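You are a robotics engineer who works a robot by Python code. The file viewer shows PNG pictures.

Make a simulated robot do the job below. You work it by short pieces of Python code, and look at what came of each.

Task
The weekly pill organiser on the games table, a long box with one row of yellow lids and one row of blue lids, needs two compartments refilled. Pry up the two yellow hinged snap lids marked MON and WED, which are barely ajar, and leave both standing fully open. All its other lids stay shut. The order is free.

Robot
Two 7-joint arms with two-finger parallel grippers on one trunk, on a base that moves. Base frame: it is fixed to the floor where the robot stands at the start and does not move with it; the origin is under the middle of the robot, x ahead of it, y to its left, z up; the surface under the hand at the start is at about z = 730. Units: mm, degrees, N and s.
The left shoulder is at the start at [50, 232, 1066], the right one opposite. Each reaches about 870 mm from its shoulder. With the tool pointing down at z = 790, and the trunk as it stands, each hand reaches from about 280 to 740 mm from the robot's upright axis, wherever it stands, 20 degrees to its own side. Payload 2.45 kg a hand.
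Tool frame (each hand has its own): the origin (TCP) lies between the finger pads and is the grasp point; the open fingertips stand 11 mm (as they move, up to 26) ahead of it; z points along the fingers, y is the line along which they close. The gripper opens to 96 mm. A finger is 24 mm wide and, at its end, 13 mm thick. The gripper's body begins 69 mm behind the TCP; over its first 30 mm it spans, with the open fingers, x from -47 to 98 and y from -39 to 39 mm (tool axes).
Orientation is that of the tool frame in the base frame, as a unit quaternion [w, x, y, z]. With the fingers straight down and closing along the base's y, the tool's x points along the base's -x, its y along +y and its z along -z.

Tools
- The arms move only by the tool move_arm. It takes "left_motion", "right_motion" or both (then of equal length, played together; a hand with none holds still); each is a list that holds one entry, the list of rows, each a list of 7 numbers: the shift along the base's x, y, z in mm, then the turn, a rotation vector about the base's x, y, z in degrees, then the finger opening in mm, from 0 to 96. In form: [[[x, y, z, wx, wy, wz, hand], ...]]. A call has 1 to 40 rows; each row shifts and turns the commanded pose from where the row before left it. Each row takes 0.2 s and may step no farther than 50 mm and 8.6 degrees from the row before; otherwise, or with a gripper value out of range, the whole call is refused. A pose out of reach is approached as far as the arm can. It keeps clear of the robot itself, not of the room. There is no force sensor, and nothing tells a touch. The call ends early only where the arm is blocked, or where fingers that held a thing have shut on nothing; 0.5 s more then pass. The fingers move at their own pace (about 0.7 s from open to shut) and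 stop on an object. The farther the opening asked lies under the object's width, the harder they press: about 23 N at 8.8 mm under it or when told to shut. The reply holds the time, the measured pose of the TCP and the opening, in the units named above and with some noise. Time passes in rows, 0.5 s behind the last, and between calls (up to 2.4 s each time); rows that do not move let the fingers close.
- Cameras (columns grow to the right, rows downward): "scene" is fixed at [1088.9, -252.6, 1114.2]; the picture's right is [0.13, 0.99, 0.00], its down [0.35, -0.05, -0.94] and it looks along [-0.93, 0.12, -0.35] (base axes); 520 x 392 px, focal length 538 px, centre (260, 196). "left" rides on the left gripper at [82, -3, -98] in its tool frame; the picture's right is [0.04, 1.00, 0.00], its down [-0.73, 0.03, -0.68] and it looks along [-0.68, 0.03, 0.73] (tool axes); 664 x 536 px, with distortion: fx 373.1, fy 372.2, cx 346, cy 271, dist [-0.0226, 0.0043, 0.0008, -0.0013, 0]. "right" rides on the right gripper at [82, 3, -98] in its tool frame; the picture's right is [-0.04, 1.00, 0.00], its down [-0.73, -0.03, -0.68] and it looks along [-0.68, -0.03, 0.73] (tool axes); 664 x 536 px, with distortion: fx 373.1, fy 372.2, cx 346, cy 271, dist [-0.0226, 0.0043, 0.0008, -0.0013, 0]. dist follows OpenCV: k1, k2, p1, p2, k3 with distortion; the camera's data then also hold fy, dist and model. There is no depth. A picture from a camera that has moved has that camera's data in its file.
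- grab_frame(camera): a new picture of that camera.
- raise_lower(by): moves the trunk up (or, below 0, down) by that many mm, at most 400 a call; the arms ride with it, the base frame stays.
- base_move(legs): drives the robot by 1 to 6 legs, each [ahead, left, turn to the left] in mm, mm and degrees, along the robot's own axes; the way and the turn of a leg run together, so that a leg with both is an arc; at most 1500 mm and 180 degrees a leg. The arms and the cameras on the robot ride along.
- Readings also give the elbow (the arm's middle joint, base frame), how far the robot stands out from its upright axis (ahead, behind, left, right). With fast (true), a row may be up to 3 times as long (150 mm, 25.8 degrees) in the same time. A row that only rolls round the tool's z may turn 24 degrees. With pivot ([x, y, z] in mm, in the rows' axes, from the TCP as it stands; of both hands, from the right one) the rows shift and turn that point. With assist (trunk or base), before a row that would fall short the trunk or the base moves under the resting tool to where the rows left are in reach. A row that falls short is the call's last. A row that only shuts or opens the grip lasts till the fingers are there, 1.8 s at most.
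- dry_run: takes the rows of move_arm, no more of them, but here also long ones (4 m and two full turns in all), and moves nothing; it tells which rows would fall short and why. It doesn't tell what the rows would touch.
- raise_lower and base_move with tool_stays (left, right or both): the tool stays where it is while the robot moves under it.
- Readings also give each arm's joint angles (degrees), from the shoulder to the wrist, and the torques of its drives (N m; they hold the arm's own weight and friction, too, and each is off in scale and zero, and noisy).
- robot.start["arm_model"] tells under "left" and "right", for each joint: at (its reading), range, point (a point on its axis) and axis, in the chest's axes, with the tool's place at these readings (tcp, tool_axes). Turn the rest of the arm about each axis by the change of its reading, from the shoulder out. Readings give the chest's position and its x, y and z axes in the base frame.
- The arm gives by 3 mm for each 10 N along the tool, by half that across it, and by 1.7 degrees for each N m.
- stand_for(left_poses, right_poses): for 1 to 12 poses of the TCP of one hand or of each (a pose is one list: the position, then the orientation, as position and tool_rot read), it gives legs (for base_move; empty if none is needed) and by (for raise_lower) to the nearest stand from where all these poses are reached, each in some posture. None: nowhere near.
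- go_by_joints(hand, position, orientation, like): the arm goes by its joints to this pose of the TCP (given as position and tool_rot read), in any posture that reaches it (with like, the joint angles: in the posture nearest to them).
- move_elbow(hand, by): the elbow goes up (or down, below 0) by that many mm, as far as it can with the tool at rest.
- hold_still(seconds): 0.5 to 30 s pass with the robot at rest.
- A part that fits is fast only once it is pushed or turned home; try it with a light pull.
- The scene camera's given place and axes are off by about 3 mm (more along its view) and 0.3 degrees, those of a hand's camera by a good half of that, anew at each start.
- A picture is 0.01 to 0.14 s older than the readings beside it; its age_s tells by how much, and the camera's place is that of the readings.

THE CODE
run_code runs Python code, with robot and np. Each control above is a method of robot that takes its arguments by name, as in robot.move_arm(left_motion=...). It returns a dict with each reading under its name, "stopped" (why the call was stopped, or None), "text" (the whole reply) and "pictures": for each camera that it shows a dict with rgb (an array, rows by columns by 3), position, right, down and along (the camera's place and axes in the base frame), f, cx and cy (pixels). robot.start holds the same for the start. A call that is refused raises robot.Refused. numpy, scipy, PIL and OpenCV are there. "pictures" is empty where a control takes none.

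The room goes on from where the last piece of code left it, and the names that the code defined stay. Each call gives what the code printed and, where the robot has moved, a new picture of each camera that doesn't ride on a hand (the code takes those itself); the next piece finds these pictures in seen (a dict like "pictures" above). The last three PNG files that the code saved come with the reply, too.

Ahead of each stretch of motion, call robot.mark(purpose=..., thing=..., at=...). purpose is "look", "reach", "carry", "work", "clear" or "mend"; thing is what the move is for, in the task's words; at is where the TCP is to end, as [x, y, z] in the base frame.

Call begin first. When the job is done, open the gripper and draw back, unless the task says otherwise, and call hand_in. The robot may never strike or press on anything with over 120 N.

Request:
begin()

```text
The code runs in /workdir/runs/start0.
time_s: 0.0
left_position: [453.0, 30.1, 1038.0]
left_tool_rot: [-0.001, -0.001, 1.0, 0.001]
left_opening: 96.0
left_joint angles: [103.1, 17.9, -65.1, 97.9, 98.9, -115.2, 83.0]
left_joint torques: [14.28, -0.8, 10.09, 0.66, -0.1, 0.1, 0.25]
left_elbow: [383.0, 312.3, 1107.7]
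right_position: [396.3, -366.0, 1017.6]
right_tool_rot: [-0.001, 0.0, 1.0, 0.001]
right_opening: 95.9
right_joint angles: [100.6, 72.4, -63.4, 116.4, -75.7, 115.3, -132.6]
right_joint torques: [11.46, -0.01, 7.33, -2.26, -0.09, -0.19, -0.21]
right_elbow: [179.6, -552.7, 1086.6]
trunk travel left (down, up): [-236.0, 331.0]
robot x, y, heading: [2.1, 1.7, -0.1]
stands out: [499.0, 276.0, 380.0, 628.0]
chest position: [34.1, -2.8, 1068.2]
chest axes: [[0.9893, 0.0003, -0.1461], [0.0, 1.0, 0.0021], [0.1461, -0.0021, 0.9893]]
at 0 s; pictures: scene
```

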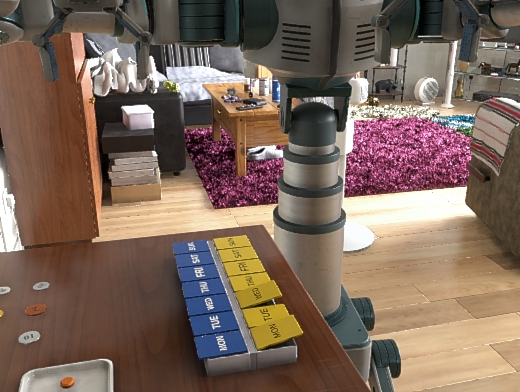

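```python
from PIL import Image
import cv2
print(robot.start.keys())
print(robot.start['arm_model'])
P={}
for c in ['scene','left','right']:
    r=robot.grab_frame(camera=c)
    p=r['pictures'][c]; P[c]=p
    print({k:v for k,v in p.items() if k!='rgb'})
Image.fromarray(P['left']['rgb']).save('l.png')
Image.fromarray(P['right']['rgb']).save('r.png')
Image.fromarray(P['scene']['rgb'][215:392,150:330]).resize((1080,1062),Image.BICUBIC).save('s.png')
```

```text
dict_keys(['stopped', 'text', 'time_s', 'left_position', 'left_tool_rot', 'left_opening', 'left_joint angles', 'left_joint torques', 'left_elbow', 'right_position', 'right_tool_rot', 'right_opening', 'right_joint angles', 'right_joint torques', 'right_elbow', 'trunk travel left (down, up)', 'robot x, y, heading', 'stands out', 'chest position', 'chest axes', 'pictures', 'arm_model'])
{'left': {'at': [103.15, 17.94, -65.15, 97.91, 98.88, -115.24, 83.04], 'range': [[-66.0, 170.0], [-23.0, 147.0], [-147.0, 147.0], [2.0, 144.0], [-164.0, 164.0], [-115.0, 115.0], [-172.0, 172.0]], 'point': [[15.2, 163.7, 0.4], [15.2, 234.7, 0.2], [110.5, 266.4, 22.9], [338.2, 314.2, 90.1], [371.4, 229.0, 143.4], [381.1, 35.9, 238.4], [389.3, 35.7, 184.0]], 'axis': [[-0.0003, -1.0, 0.0021], [-0.2317, 0.0021, 0.9728], [-0.9256, -0.3082, -0.2198], [0.3361, -0.4018, -0.8518], [-0.0452, 0.8965, -0.4407], [-0.9814, -0.1223, -0.1483], [-0.1497, 0.0029, 0.9887]], 'slides': [False, False, False, False, False, False, False], 'tcp': [412.0, 35.3, 34.1], 'tool_axes': [[-0.9887, -0.0012, -0.1497], [-0.0008, 1.0, -0.003], [0.1497, -0.0029, -0.9887]]}, 'right': {'at': [100.65, 72.4, -63.4, 116.37, -75.67, 115.29, -132.64], 'range': [[-66.0, 170.0], [-23.0, 147.0], [-147.0, 147.0], [2.0, 144.0], [-164.0, 164.0], [-115.0, 115.0], [-172.0, 172.0]], 'point':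 [[15.1, -159.1, 1.1], [15.1, -230.1, 1.2], [45.6, -328.3, 7.3], [139.8, -549.0, 39.8], [213.0, -503.7, 101.4], [329.8, -360.1, 211.6], [338.0, -360.3, 157.2]], 'axis': [[-0.0003, -1.0, 0.0021], [0.1891, -0.0021, -0.982], [0.2966, -0.9532, 0.0592], [-0.5882, -0.1335, 0.7976], [0.5423, 0.6665, 0.5115], [-0.7268, 0.6776, -0.1123], [0.1494, -0.0036, -0.9888]], 'slides': [False, False, False, False, False, False, False], 'tcp': [360.7, -360.9, 7.3], 'tool_axes': [[-0.9888, 0.0002, -0.1494], [0.0007, 1.0, -0.0036], [0.1494, -0.0036, -0.9888]]}}
{'position': array([1088.9, -252.6, 1114.2]), 'right': array([0.1296, 0.9916, 0.    ]), 'down': array([ 0.3514, -0.0459, -0.9351]), 'along': array([-0.9272,  0.1212, -0.3544]), 'f': 538.5, 'cx': 260.0, 'cy': 196.0, 'age_s': 0.12}
{'position': array([ 369.3,   29.6, 1136.9]), 'right': array([-0.0408,  0.9991,  0.0017]), 'down': array([0.7334, 0.0288, 0.6791]), 'along': array([ 0.6784,  0.0289, -0.734 ]), 'f': 373.1, 'cx': 346.0, 'cy': 271.0, 'fy': 372.2, 'dist': array([-0.0226,  0.0043,  0.0008, -0.0013,  0.    ]), 'model': 'radial', 'age_s': 0.111}
{'position': array([ 315.8, -363.7, 1115.4]), 'right': array([0.0413, 0.9992, 0.0036]), 'down': array([ 0.7336, -0.0329,  0.6787]), 'along': array([ 0.6783, -0.0255, -0.7344]), 'f': 373.1, 'cx': 346.0, 'cy': 271.0, 'fy': 372.2, 'dist': array([-0.0226,  0.0043,  0.0008, -0.0013,  0.    ]), 'model': 'radial', 'age_s': 0.096}
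at 0 s; pictures: l.png, r.png, s.png
```

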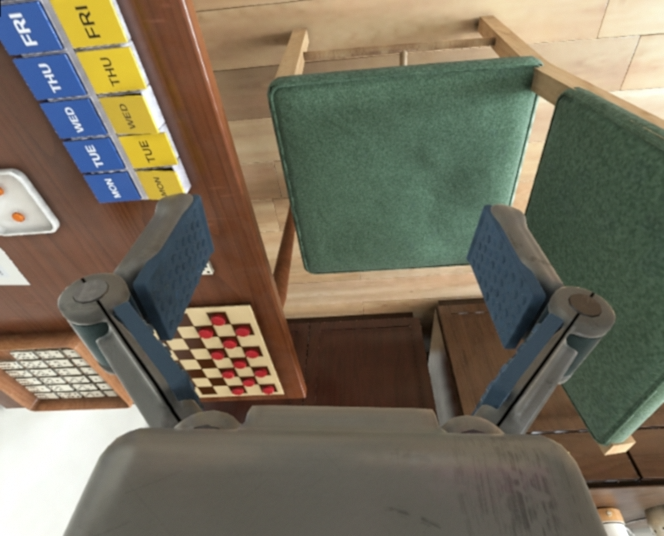

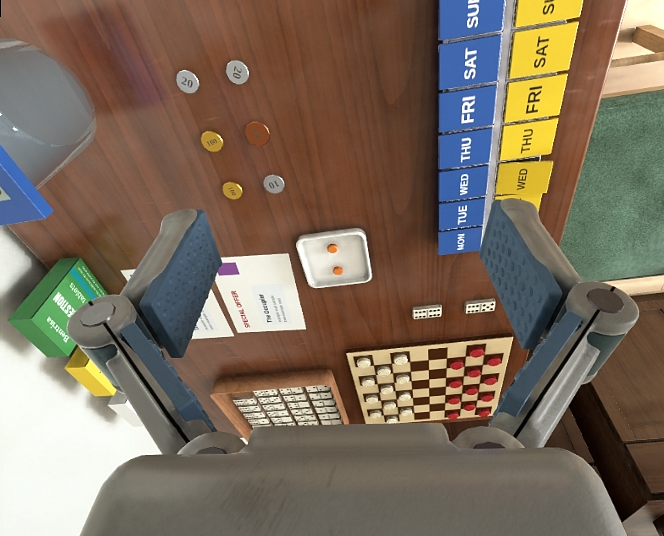

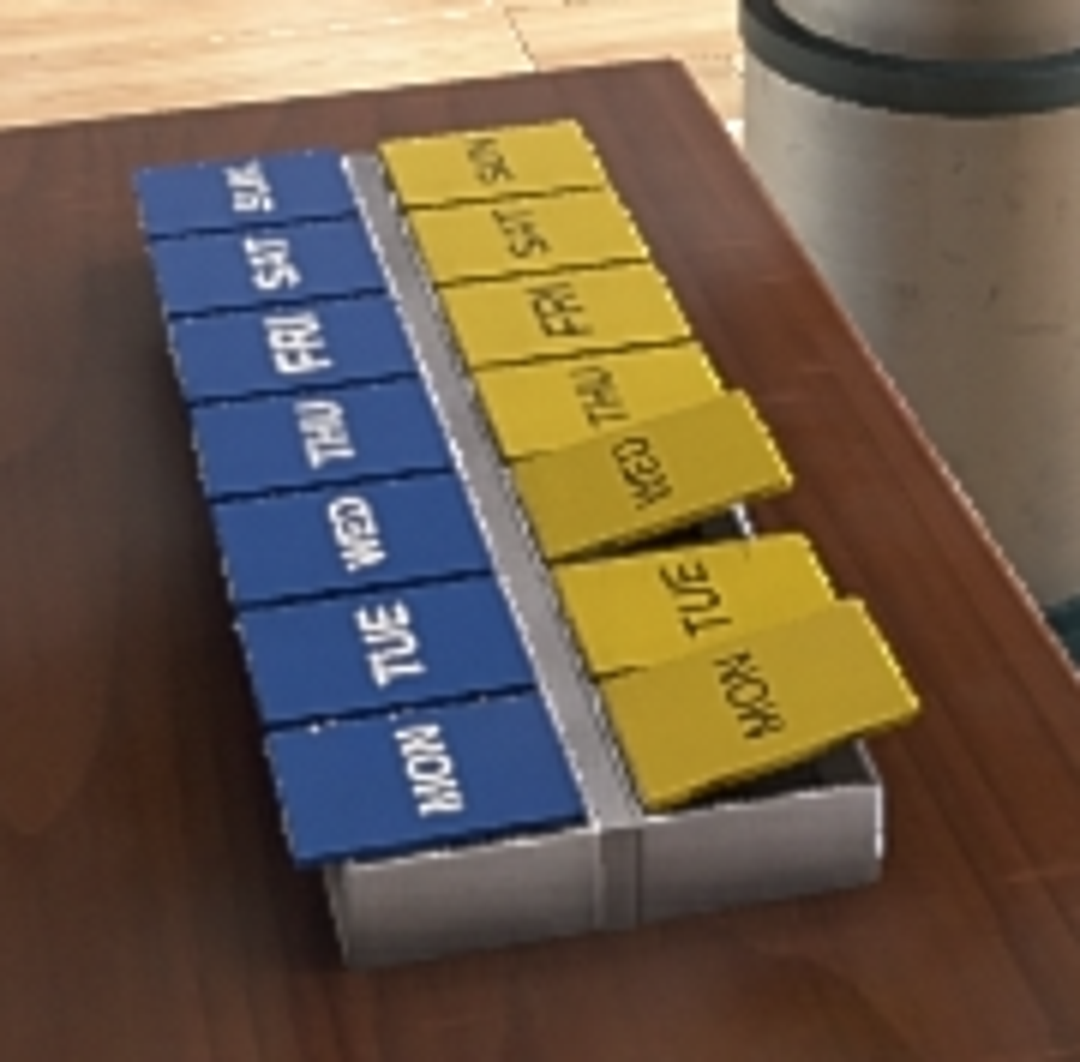

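```python
from PIL import ImageDraw
def avg(c,n=6):
    ps=[robot.grab_frame(camera=c)['pictures'][c] for i in range(n)]
    p=dict(ps[0]); p['rgb']=np.mean([q['rgb'].astype(float) for q in ps],0).round().astype(np.uint8)
    for k in ['position','right','down','along']:
        p[k]=np.mean([q[k] for q in ps],0)
    return p
def crop(p,x0,y0,x1,y1,s,name,pts=None,grid=10,lines=None):
    im=Image.fromarray(p['rgb'][y0:y1,x0:x1]).resize(((x1-x0)*s,(y1-y0)*s),Image.BICUBIC)
    d=ImageDraw.Draw(im)
    if grid:
        for x in range((x0//grid+1)*grid,x1,grid):
            X=(x-x0+.5)*s; d.line([X,0,X,8],fill=(255,0,0)); d.text((X-8,10),str(x),fill=(0,255,0))
        for y in range((y0//grid+1)*grid,y1,grid):
            Y=(y-y0+.5)*s; d.line([0,Y,8,Y],fill=(255,0,0)); d.text((10,Y-5),str(y),fill=(0,255,0))
    if pts is not None:
        for q in pts:
            X=(q[0]-x0+.5)*s;Y=(q[1]-y0+.5)*s
            d.ellipse([X-2,Y-2,X+2,Y+2],fill=(255,0,0))
    if lines is not None:
        for L in lines:
            d.line([((q[0]-x0+.5)*s,(q[1]-y0+.5)*s) for q in L],fill=(255,0,255))
    im.save(name)
def ray(p,u):
    u=np.array(u,float)
    if 'dist' in p:
        K=np.array([[p['f'],0,p['cx']],[0,p['fy'],p['cy']],[0,0,1]])
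        a=cv2.undistortPoints(u.reshape(1,1,2),K,np.array(p['dist'])).ravel()
    else: a=(u-[p['cx'],p['cy']])/p['f']
    d=p['right']*a[0]+p['down']*a[1]+p['along']
    return np.array(p['position']),d/np.linalg.norm(d)
def proj(p,X):
    v=np.array(X,float)-p['position']
    z=v@p['along'];x=v@p['right']/z;y=v@p['down']/z
    if 'dist' in p:
        k1,k2,p1,p2,k3=p['dist'];r2=x*x+y*y;g=1+k1*r2+k2*r2*r2+k3*r2**3
        x,y=x*g+2*p1*x*y+p2*(r2+2*x*x),y*g+p1*(r2+2*y*y)+2*p2*x*y
    return np.stack([p['f']*x+p['cx'],p.get('fy',p['f'])*y+p['cy']],-1)
def tri(obs):
    A=np.zeros((3,3));b=np.zeros(3)
    for p,u in obs:
        o,d=ray(p,u);M=np.eye(3)-np.outer(d,d);A+=M;b+=M@o
    X=np.linalg.solve(A,b)
    return X,[np.round(proj(p,X)-u,1) for p,u in obs]
def onz(p,u,z):
    o,d=ray(p,u);return o+d*(z-o[2])/d[2]
P={c:avg(c) for c in ['scene','left','right']}
crop(P['scene'],180,270,315,385,9,'s.png')
crop(P['left'],0,0,220,215,5,'l.png')
crop(P['right'],420,0,610,270,4,'r.png')
```

```text
at 0 s; pictures: s.png, l.png, r.png
```

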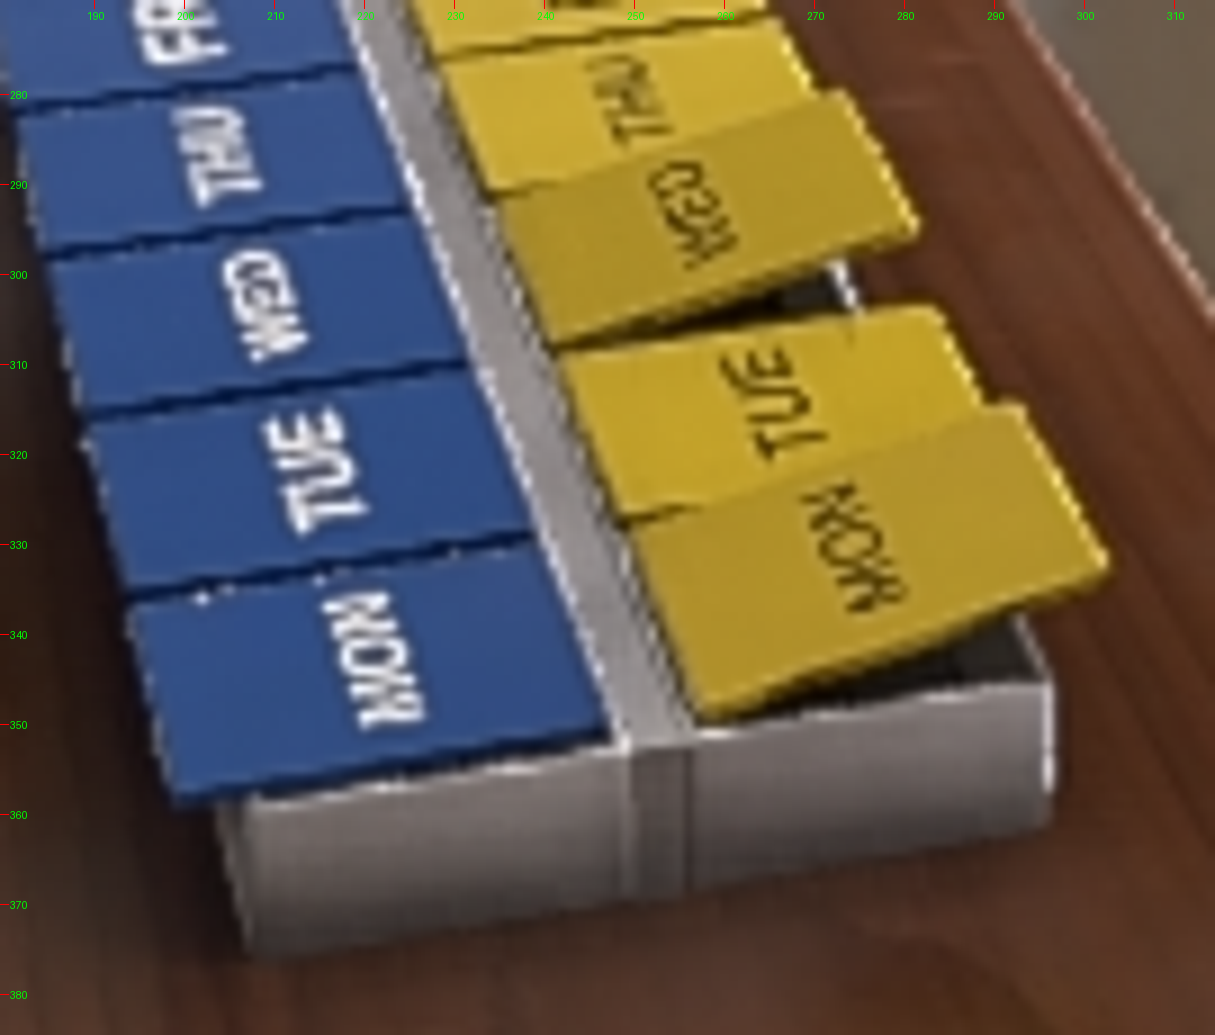

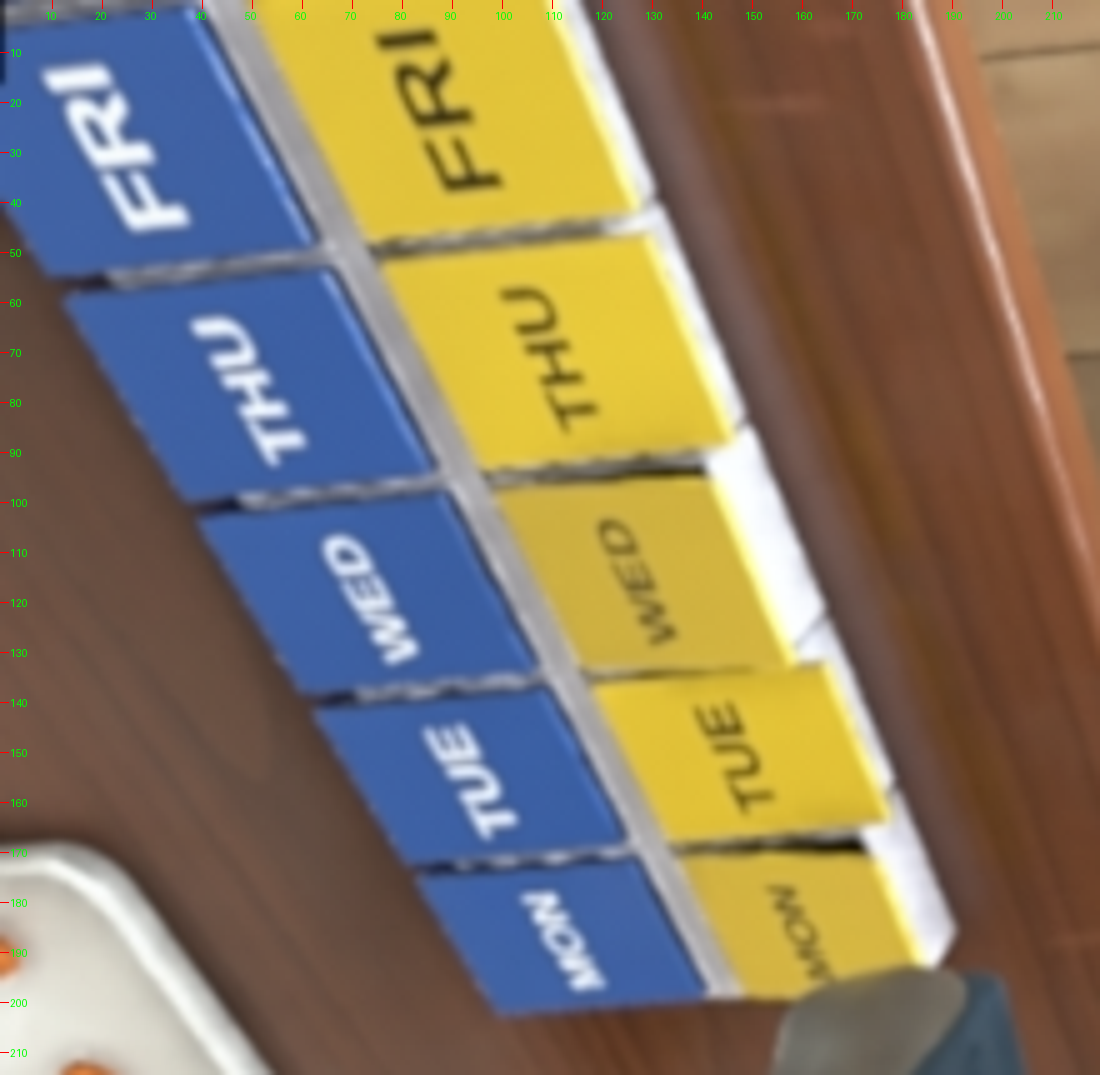

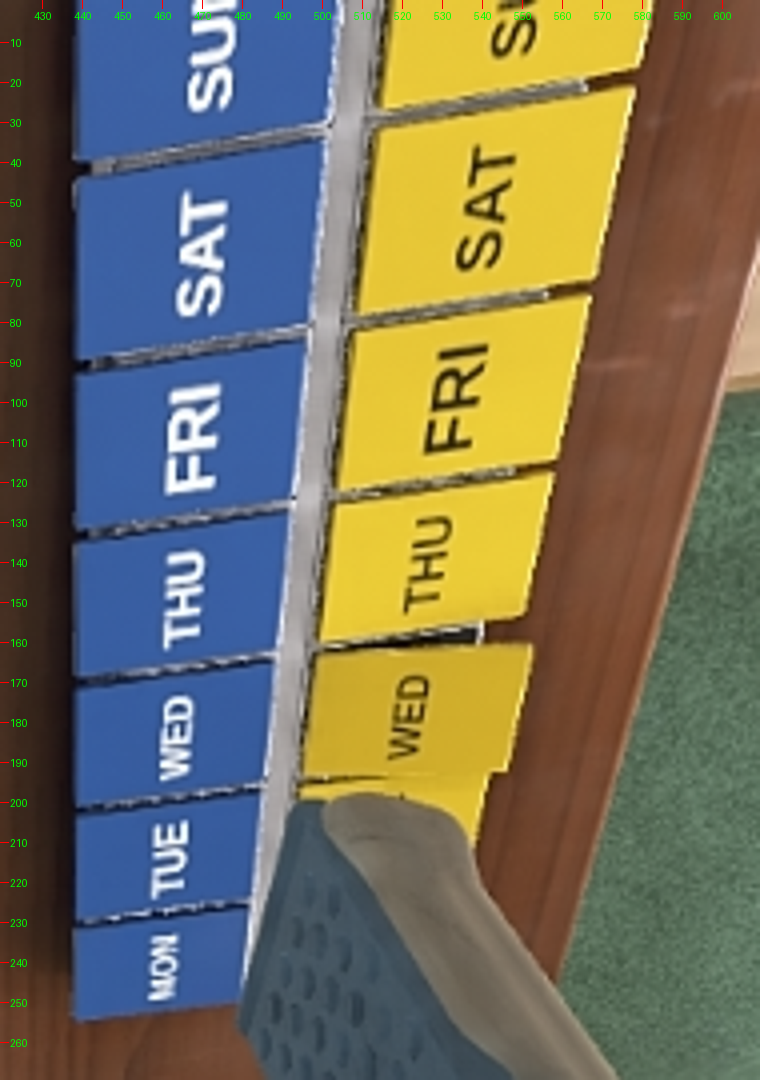

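```python
S=lambda X,Y:(P['scene'],np.array([180+X/9-.5,270+Y/9-.5]))
L=lambda X,Y:(P['left'],np.array([X/5-.5,Y/5-.5]))
R=lambda X,Y:(P['right'],np.array([420+X/4-.5,Y/4-.5]))
C={
'blueMON outer +x':[S(172,795),L(497,1017),R(75,1021)],
'blueMON inner +x':[S(608,730),L(706,998)],
'blueMON outer -x':[S(130,605),L(415,877),R(75,927)],
'blueTUE outer -x':[S(85,424),L(313,712),R(76,812)],
'blueWED outer -x':[S(48,263),L(197,518),R(76,689)],
'blueTHU outer -x':[S(17,118),L(62,297),R(76,543)],
'yWED hinge -x':[S(497,200),L(493,492),R(315,652)],
'yWED hinge +x':[S(556,339),L(578,667),R(303,778)],
'yWED tip -x':[S(843,88),L(708,477),R(533,645)],
'yWED tip +x':[S(917,222),L(790,662),R(507,770)],
'yTUE tip -x':[S(937,306),L(822,662)],
'yTHU tip -x':[S(775,18),L(645,233),R(553,472)],
'yTHU tip +x':[L(730,440),R(525,614)],
'yTHU hinge -x':[S(440,62),L(380,263),R(334,503)],
'yMON tip -x':[S(1020,402),L(868,853)],
'yMON hinge -x':[S(630,527),L(677,858)],
'yMON hinge +x':[S(702,708),L(745,997)],
'box bottom corner':[S(1050,822),L(957,930)],
}
T={}
for k,o in C.items():
    X,e=tri(o);T[k]=X;print(k,X.round(1),e)
print(onz(*S(1110,560),765), onz(*S(1050,680),752), onz(*S(248,958),730))
```

```text
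blueMON outer +x [ 621.9 -256.6  757.6] [array([-0.7,  1.5]), array([-1.9,  0.9]), array([ 2., -1.])]
blueMON inner +x [ 613.8 -203.5  756.9] [array([0.9, 0.4]), array([-1. , -0.2])]
blueMON outer -x [ 585.  -260.8  757.6] [array([-0.6,  1.7]), array([-2.5,  0.9]), array([ 2.4, -1.1])]
blueTUE outer -x [ 545.4 -265.6  757.8] [array([-0.3,  1.8]), array([-3. ,  0.2]), array([ 2.4, -0.6])]
blueWED outer -x [ 506.3 -270.3  758.2] [array([-0.3,  1.8]), array([-3.4,  1. ]), array([ 2.8, -1.4])]
blueTHU outer -x [ 466.7 -275.   758.5] [array([-0.4,  1.9]), array([-3.8,  0.8]), array([ 3.3, -1.5])]
yWED hinge -x [ 498.8 -208.6  758.5] [array([-0.8,  2.1]), array([-3. ,  0.3]), array([ 3.8, -0.7])]
yWED hinge +x [ 534.8 -204.2  759. ] [array([-1.1,  1.6]), array([-1.8,  1.6]), array([ 3.3, -1.7])]
yWED tip -x [ 492.2 -159.1  769.5] [array([-1.1,  1.7]), array([-1.6,  1.6]), array([ 3.9, -1.6])]
yWED tip +x [ 528.2 -154.4  769.1] [array([-1. ,  1.6]), array([-1.5,  1.8]), array([ 3.4, -1.7])]
yTUE tip -x [ 530.2 -150.6  759.2] [array([-0.,  0.]), array([ 0., -0.])]
yTHU tip -x [ 453.1 -162.7  759.3] [array([-0.6,  1.9]), array([-2.7,  1. ]), array([ 4.2, -1.5])]
yTHU tip +x [ 490.6 -158.8  754.6] [array([-0. ,  2.2]), array([ 0.6, -2. ])]
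yTHU hinge -x [ 459.2 -213.3  758.7] [array([-0.5,  2. ]), array([-3.4,  0.6]), array([ 3.9, -1.3])]
yMON tip -x [ 568.5 -147.3  768.8] [array([-0.6, -0.2]), array([0.8, 0.1])]
yMON hinge -x [ 576.2 -196.7  758.9] [array([0.7, 0.3]), array([-0.9, -0.2])]
yMON hinge +x [ 612.4 -192.7  758.2] [array([0.3, 0.1]), array([-0.4, -0.1])]
box bottom corner [ 607.3 -149.1  733.6] [array([0.2, 0.1]), array([-0.2, -0.1])]
[ 598.71042563 -141.04563092  765.        ] [ 603.84956524 -149.18332032  752.        ] [ 615.02826222 -247.77807309  730.        ]
at 0 s; pictures: none, as the robot has not moved
```

```python
from scipy.spatial.transform import Rotation as Rot
for z in [450]:
    for u in [(270,85),(305,270),(535,60),(570,90),(525,215)]: print(u,onz(P['left'],u,z).round())
for z in [700,800,850,900]: print(z,onz(P['left'],(620,445),z).round(),onz(P['left'],(663,125),z).round())
print('table edge',onz(P['left'],(192,0),730),onz(P['left'],(305,397),730))
yaw=np.radians(6.9)
a=np.array([np.cos(yaw),np.sin(yaw),0]);n=np.array([-np.sin(yaw),np.cos(yaw),0]);ez=np.array([0,0,1.])
def ori(th):
    t=np.radians(th);z=-n*np.cos(t)-ez*np.sin(t);x=-a;return Rot.from_matrix(np.stack([x,np.cross(z,x),z],1))
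def q2R(q): return Rot.from_quat([q[1],q[2],q[3],q[0]])
st=robot.start
p0=np.array(st['left_position']);R0=q2R(st['left_tool_rot'])
lip=np.array([587,-146,762.])
for th in [30,35,40,45]:
    R1=ori(th);zt=R1.as_matrix()[:,2]
    p1=lip+n*40+ez*15-zt*26
    rows=[list(p1-p0)+list((R1*R0.inv()).as_rotvec(degrees=True))+[0], list(-n*47-ez*18)+[0,0,0,0], list(-n*20+ez*35)+[0,0,0,0], list(-n*50)+[0,0,0,0], list(n*90-a*80)+[0,0,0,0],list(-n*20-ez*35)+[0,0,0,0], list(-n*70+ez*35)+[0,0,0,0]]
    r=robot.dry_run(left_motion=[rows]);print(th,p1,r['text'])
crop(P['scene'],0,0,180,110,6,'s.png')
crop(P['scene'],400,0,520,90,8,'s2.png')
crop(P['right'],50,190,270,470,4,'r.png')
```

```text
(270, 85) [572. -92. 450.]
(305, 270) [1005.  -46.  450.]
(535, 60) [513. 351. 450.]
(570, 90) [556. 431. 450.]
(525, 215) [819. 447. 450.]
700 [1429.  870.  700.] [521. 414. 700.]
800 [1187.  678.  800.] [486. 326. 800.]
850 [1065.  581.  850.] [469. 282. 850.]
900 [944. 485. 900.] [452. 238. 900.]
table edge [ 419.75942833 -105.21869509  730.        ] [1121.53999928  -27.87474769  730.        ]
30 [579.48944603 -83.9361263  790.        ] every row is in reach
35 [579.63585768 -85.14600696 791.91298735] every row is in reach
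40 [579.80174234 -86.51680395 793.71247785] every row is in reach
45 [579.98583754 -88.03808466 795.38477631] every row is in reach
at 0 s; pictures: scene, s.png, s2.png, r.png
```

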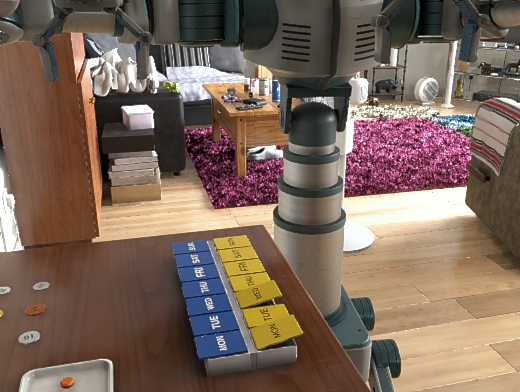

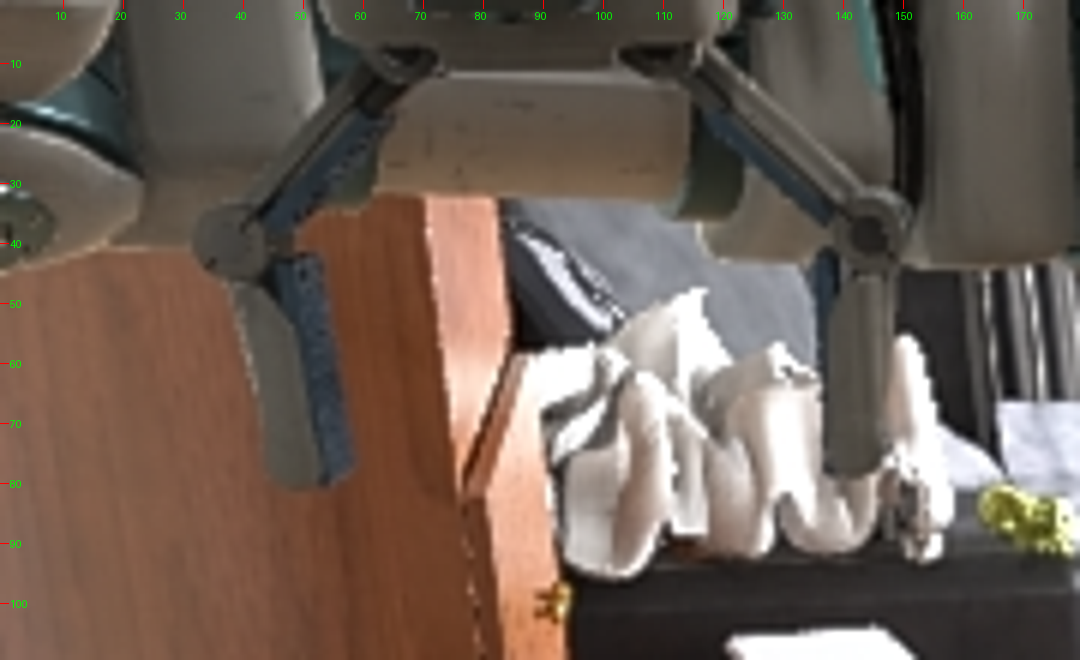

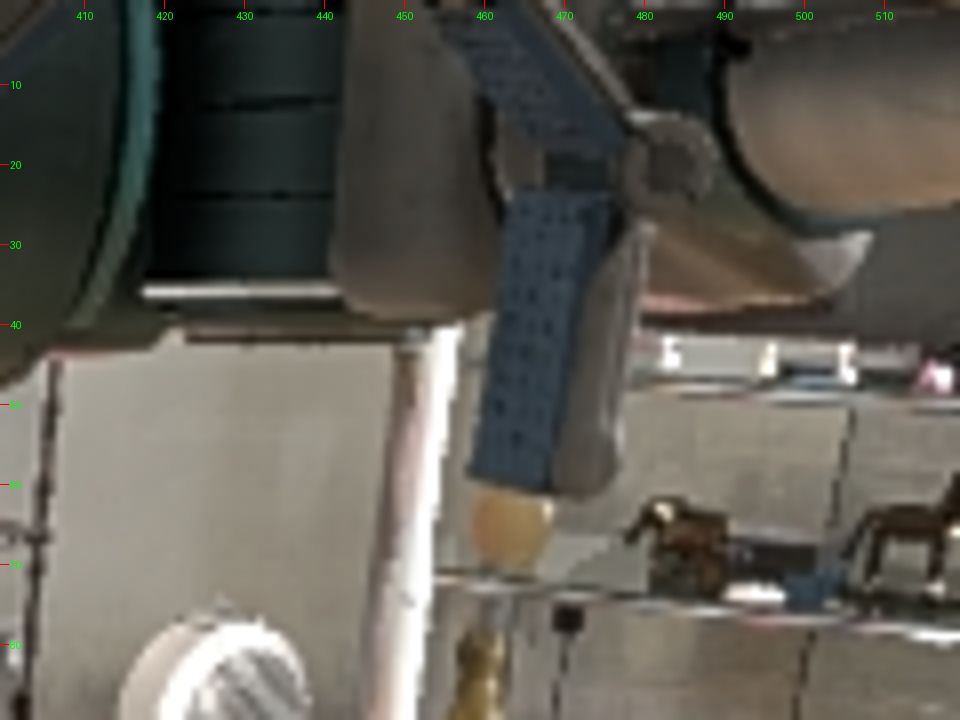

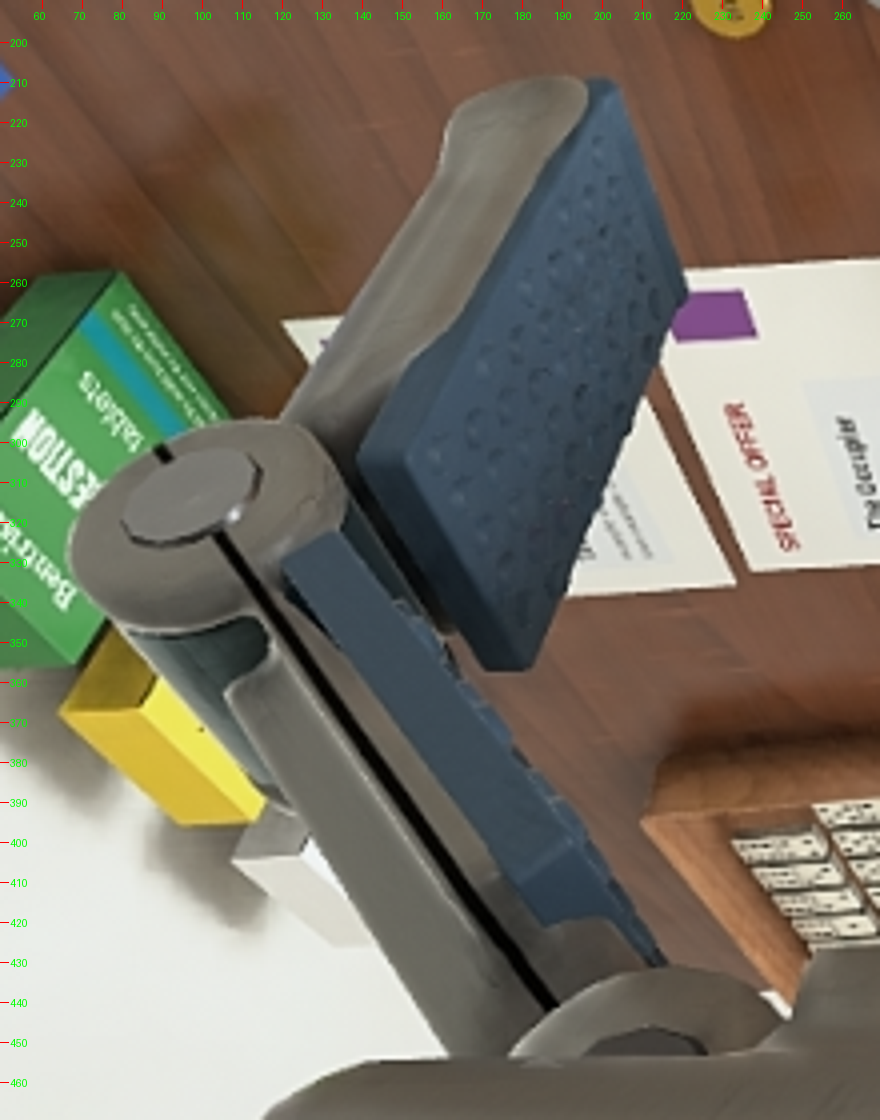

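```python
TH=35
R1=ori(TH);zt=R1.as_matrix()[:,2];yt=R1.as_matrix()[:,1]
print(R1.as_matrix())
edge_off=zt*26-yt*13*np.sign(-yt[2])   # upper front edge of the shut fingers, from TCP
print(edge_off)
p1=np.array([587,-146,760.])+n*28+ez*14-edge_off
def ease(N):
    t=np.linspace(0,1,N+1);return np.diff(3*t**2-2*t**3)
rv=(R1*R0.inv()).as_rotvec(degrees=True)
w=ease(13);op=np.clip(96*(1-np.cumsum(w)*1.4),0,96)
rows=[list((p1-p0)*k)+list(rv*k)+[float(o)] for k,o in zip(w,op)]
robot.mark(purpose='reach',thing='yellow MON lid',at=p1.round(1).tolist())
r=robot.move_arm(left_motion=[rows]);print(p1,r['text'])
cmd=p1.copy()
P1={c:avg(c) for c in ['scene','left','right']}
Image.fromarray(P1['left']['rgb']).resize((1328,1072),Image.BICUBIC).save('l.png')
crop(P1['scene'],230,260,400,385,7,'s.png')
Image.fromarray(P1['right']['rgb']).save('r.png')
```

```text
[[-9.92757342e-01 -6.89076599e-02  9.84103371e-02]
 [-1.20136839e-01  5.69422218e-01 -8.13219206e-01]
 [-6.93889390e-18 -8.19152044e-01 -5.73576436e-01]]
[  3.45446834 -28.5461882   -4.26401077]
[580.18170017 -89.65660623 778.26401077] time_s: 3.8
left_position: [577.6, -87.2, 778.5]
left_tool_rot: [0.028, -0.052, 0.886, -0.46]
left_opening: 0.1
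left_joint angles: [65.5, 18.6, -66.5, 78.2, 91.7, -48.6, 46.5]
left_joint torques: [16.25, -2.4, 10.1, 4.49, 0.79, 1.09, 0.0]
left_elbow: [337.2, 316.8, 897.7]
right_position: [396.5, -366.0, 1017.8]
right_tool_rot: [-0.001, 0.0, 1.0, 0.002]
right_opening: 95.9
right_joint angles: [100.7, 72.4, -63.4, 116.3, -75.6, 115.3, -132.7]
right_joint torques: [11.56, -0.41, 7.31, -2.13, -0.11, -0.22, -0.2]
right_elbow: [179.6, -552.7, 1086.6]
left joints allow a turn about the tool's z of: [210.0, -130.0]
trunk travel left (down, up): [-236.0, 331.0]
robot x, y, heading: [2.1, 1.7, -0.1]
stands out: [617.0, 276.0, 393.0, 628.0]
chest position: [34.2, -2.7, 1068.1]
chest axes: [[0.9892, 0.0003, -0.1463], [0.0, 1.0, 0.0021], [0.1463, -0.0021, 0.9892]]
at 4 s; pictures: scene, l.png, s.png, r.png
```

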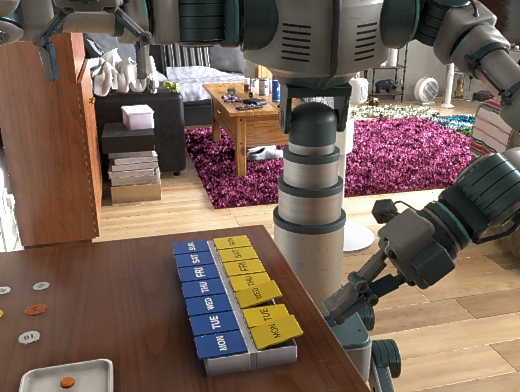

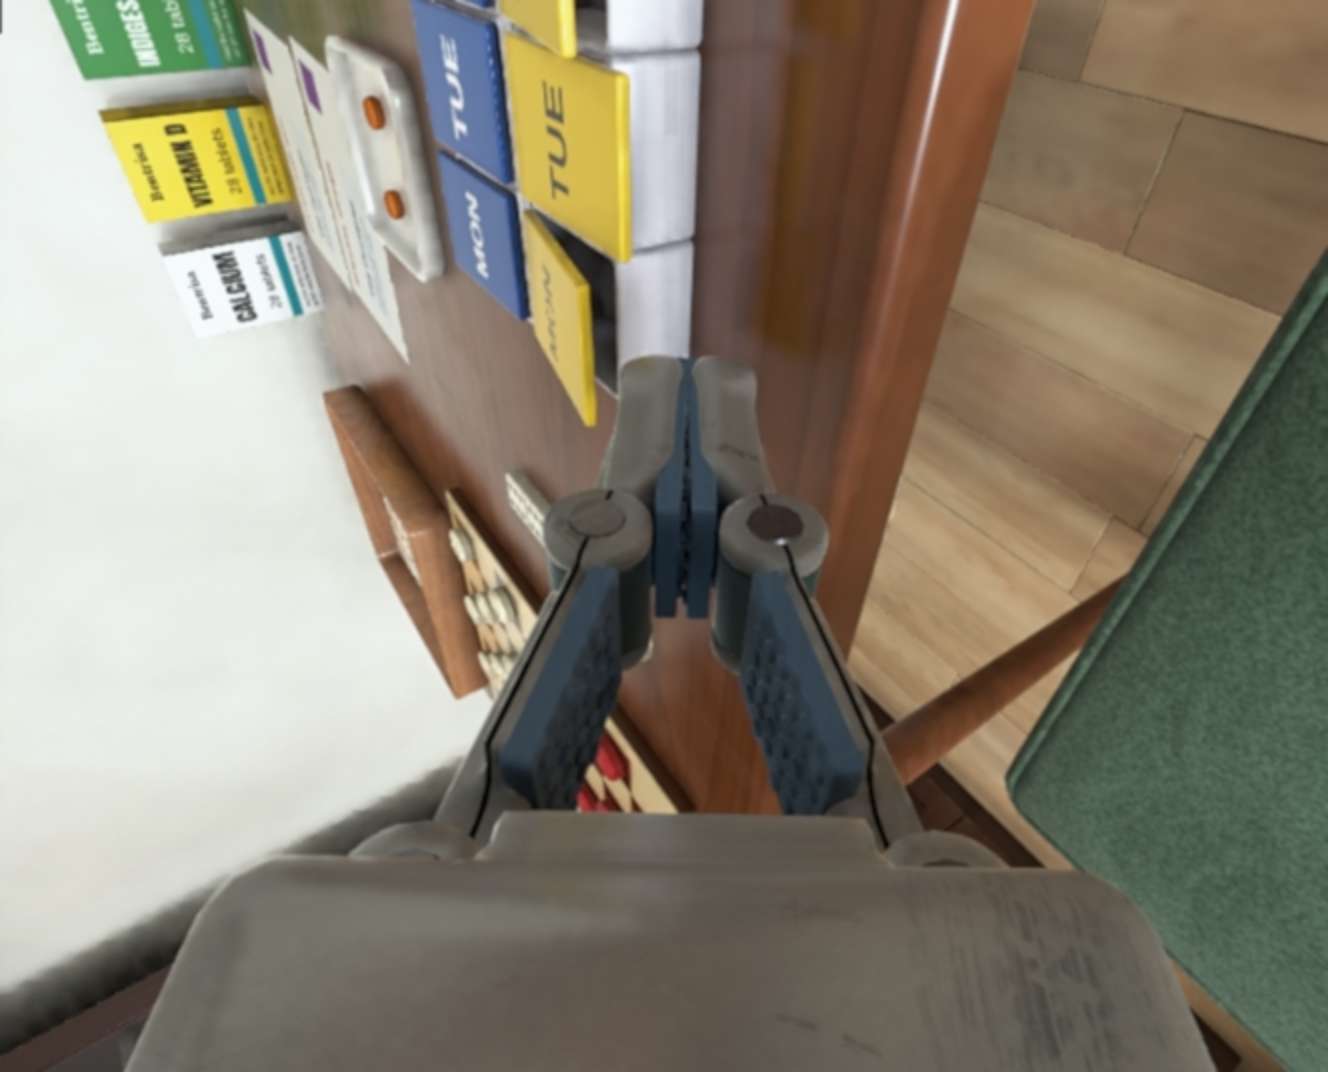

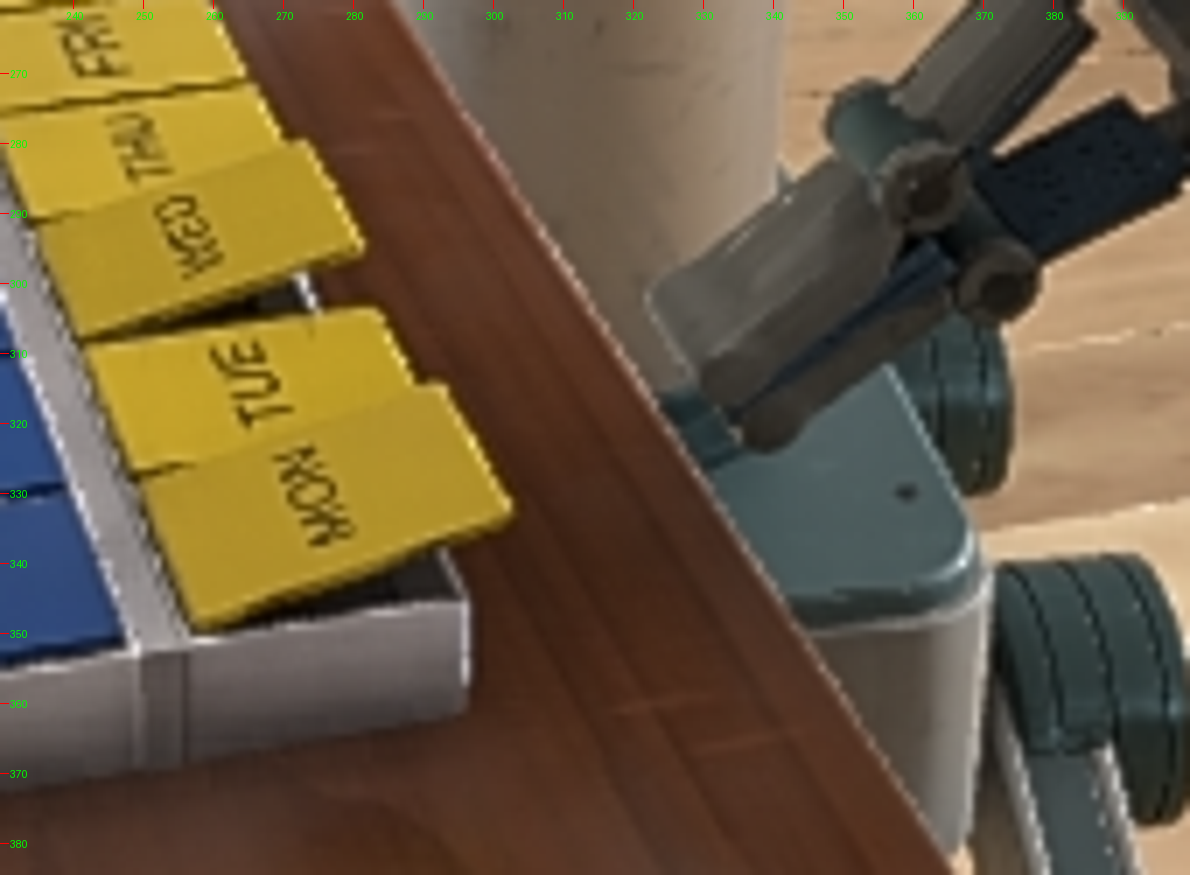

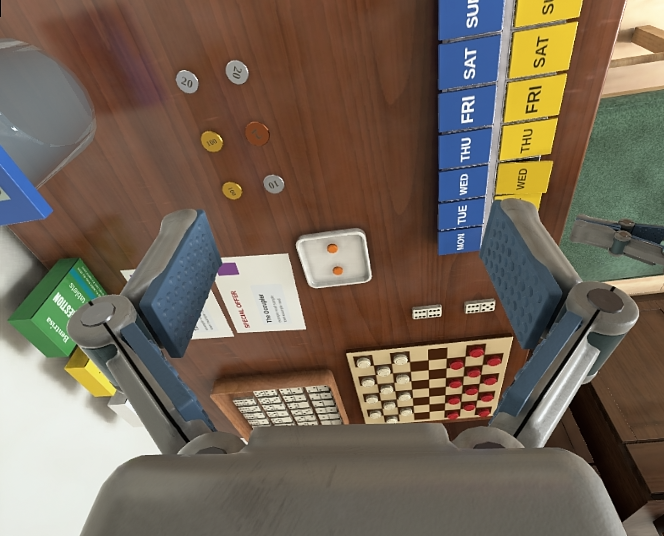

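```python
def pose(N=8):
    rs=[robot.grab_frame(camera='left') for i in range(N)]
    ps=np.array([r['left_position'] for r in rs]);return ps.mean(0),Rot.concatenate([q2R(r['left_tool_rot']) for r in rs]).mean(),ps.std(0)
try:
    pp,RR,sd=pose();print(pp,sd,(RR*R1.inv()).as_rotvec(degrees=True))
except Exception as e: print('err',e, robot.grab_frame(camera='left').keys())
print({k:v for k,v in P1['left'].items() if k!='rgb'})
crop(P1['left'],200,0,400,250,5,'l.png')
crop(P1['right'],480,140,664,280,6,'r.png')
```

```text
err 'left_position' dict_keys(['stopped', 'text', 'taken', 'pictures'])
{'position': array([487. , -17.7, 839.8]), 'right': array([-0.1104,  0.5653, -0.8175]), 'down': array([0.66  , 0.6567, 0.3649]), 'along': array([ 0.7431, -0.4992, -0.4456]), 'f': 373.1, 'cx': 346.0, 'cy': 271.0, 'fy': 372.2, 'dist': array([-0.0226,  0.0043,  0.0008, -0.0013,  0.    ]), 'model': 'radial', 'age_s': 0.11}
at 4 s; pictures: l.png, r.png
```

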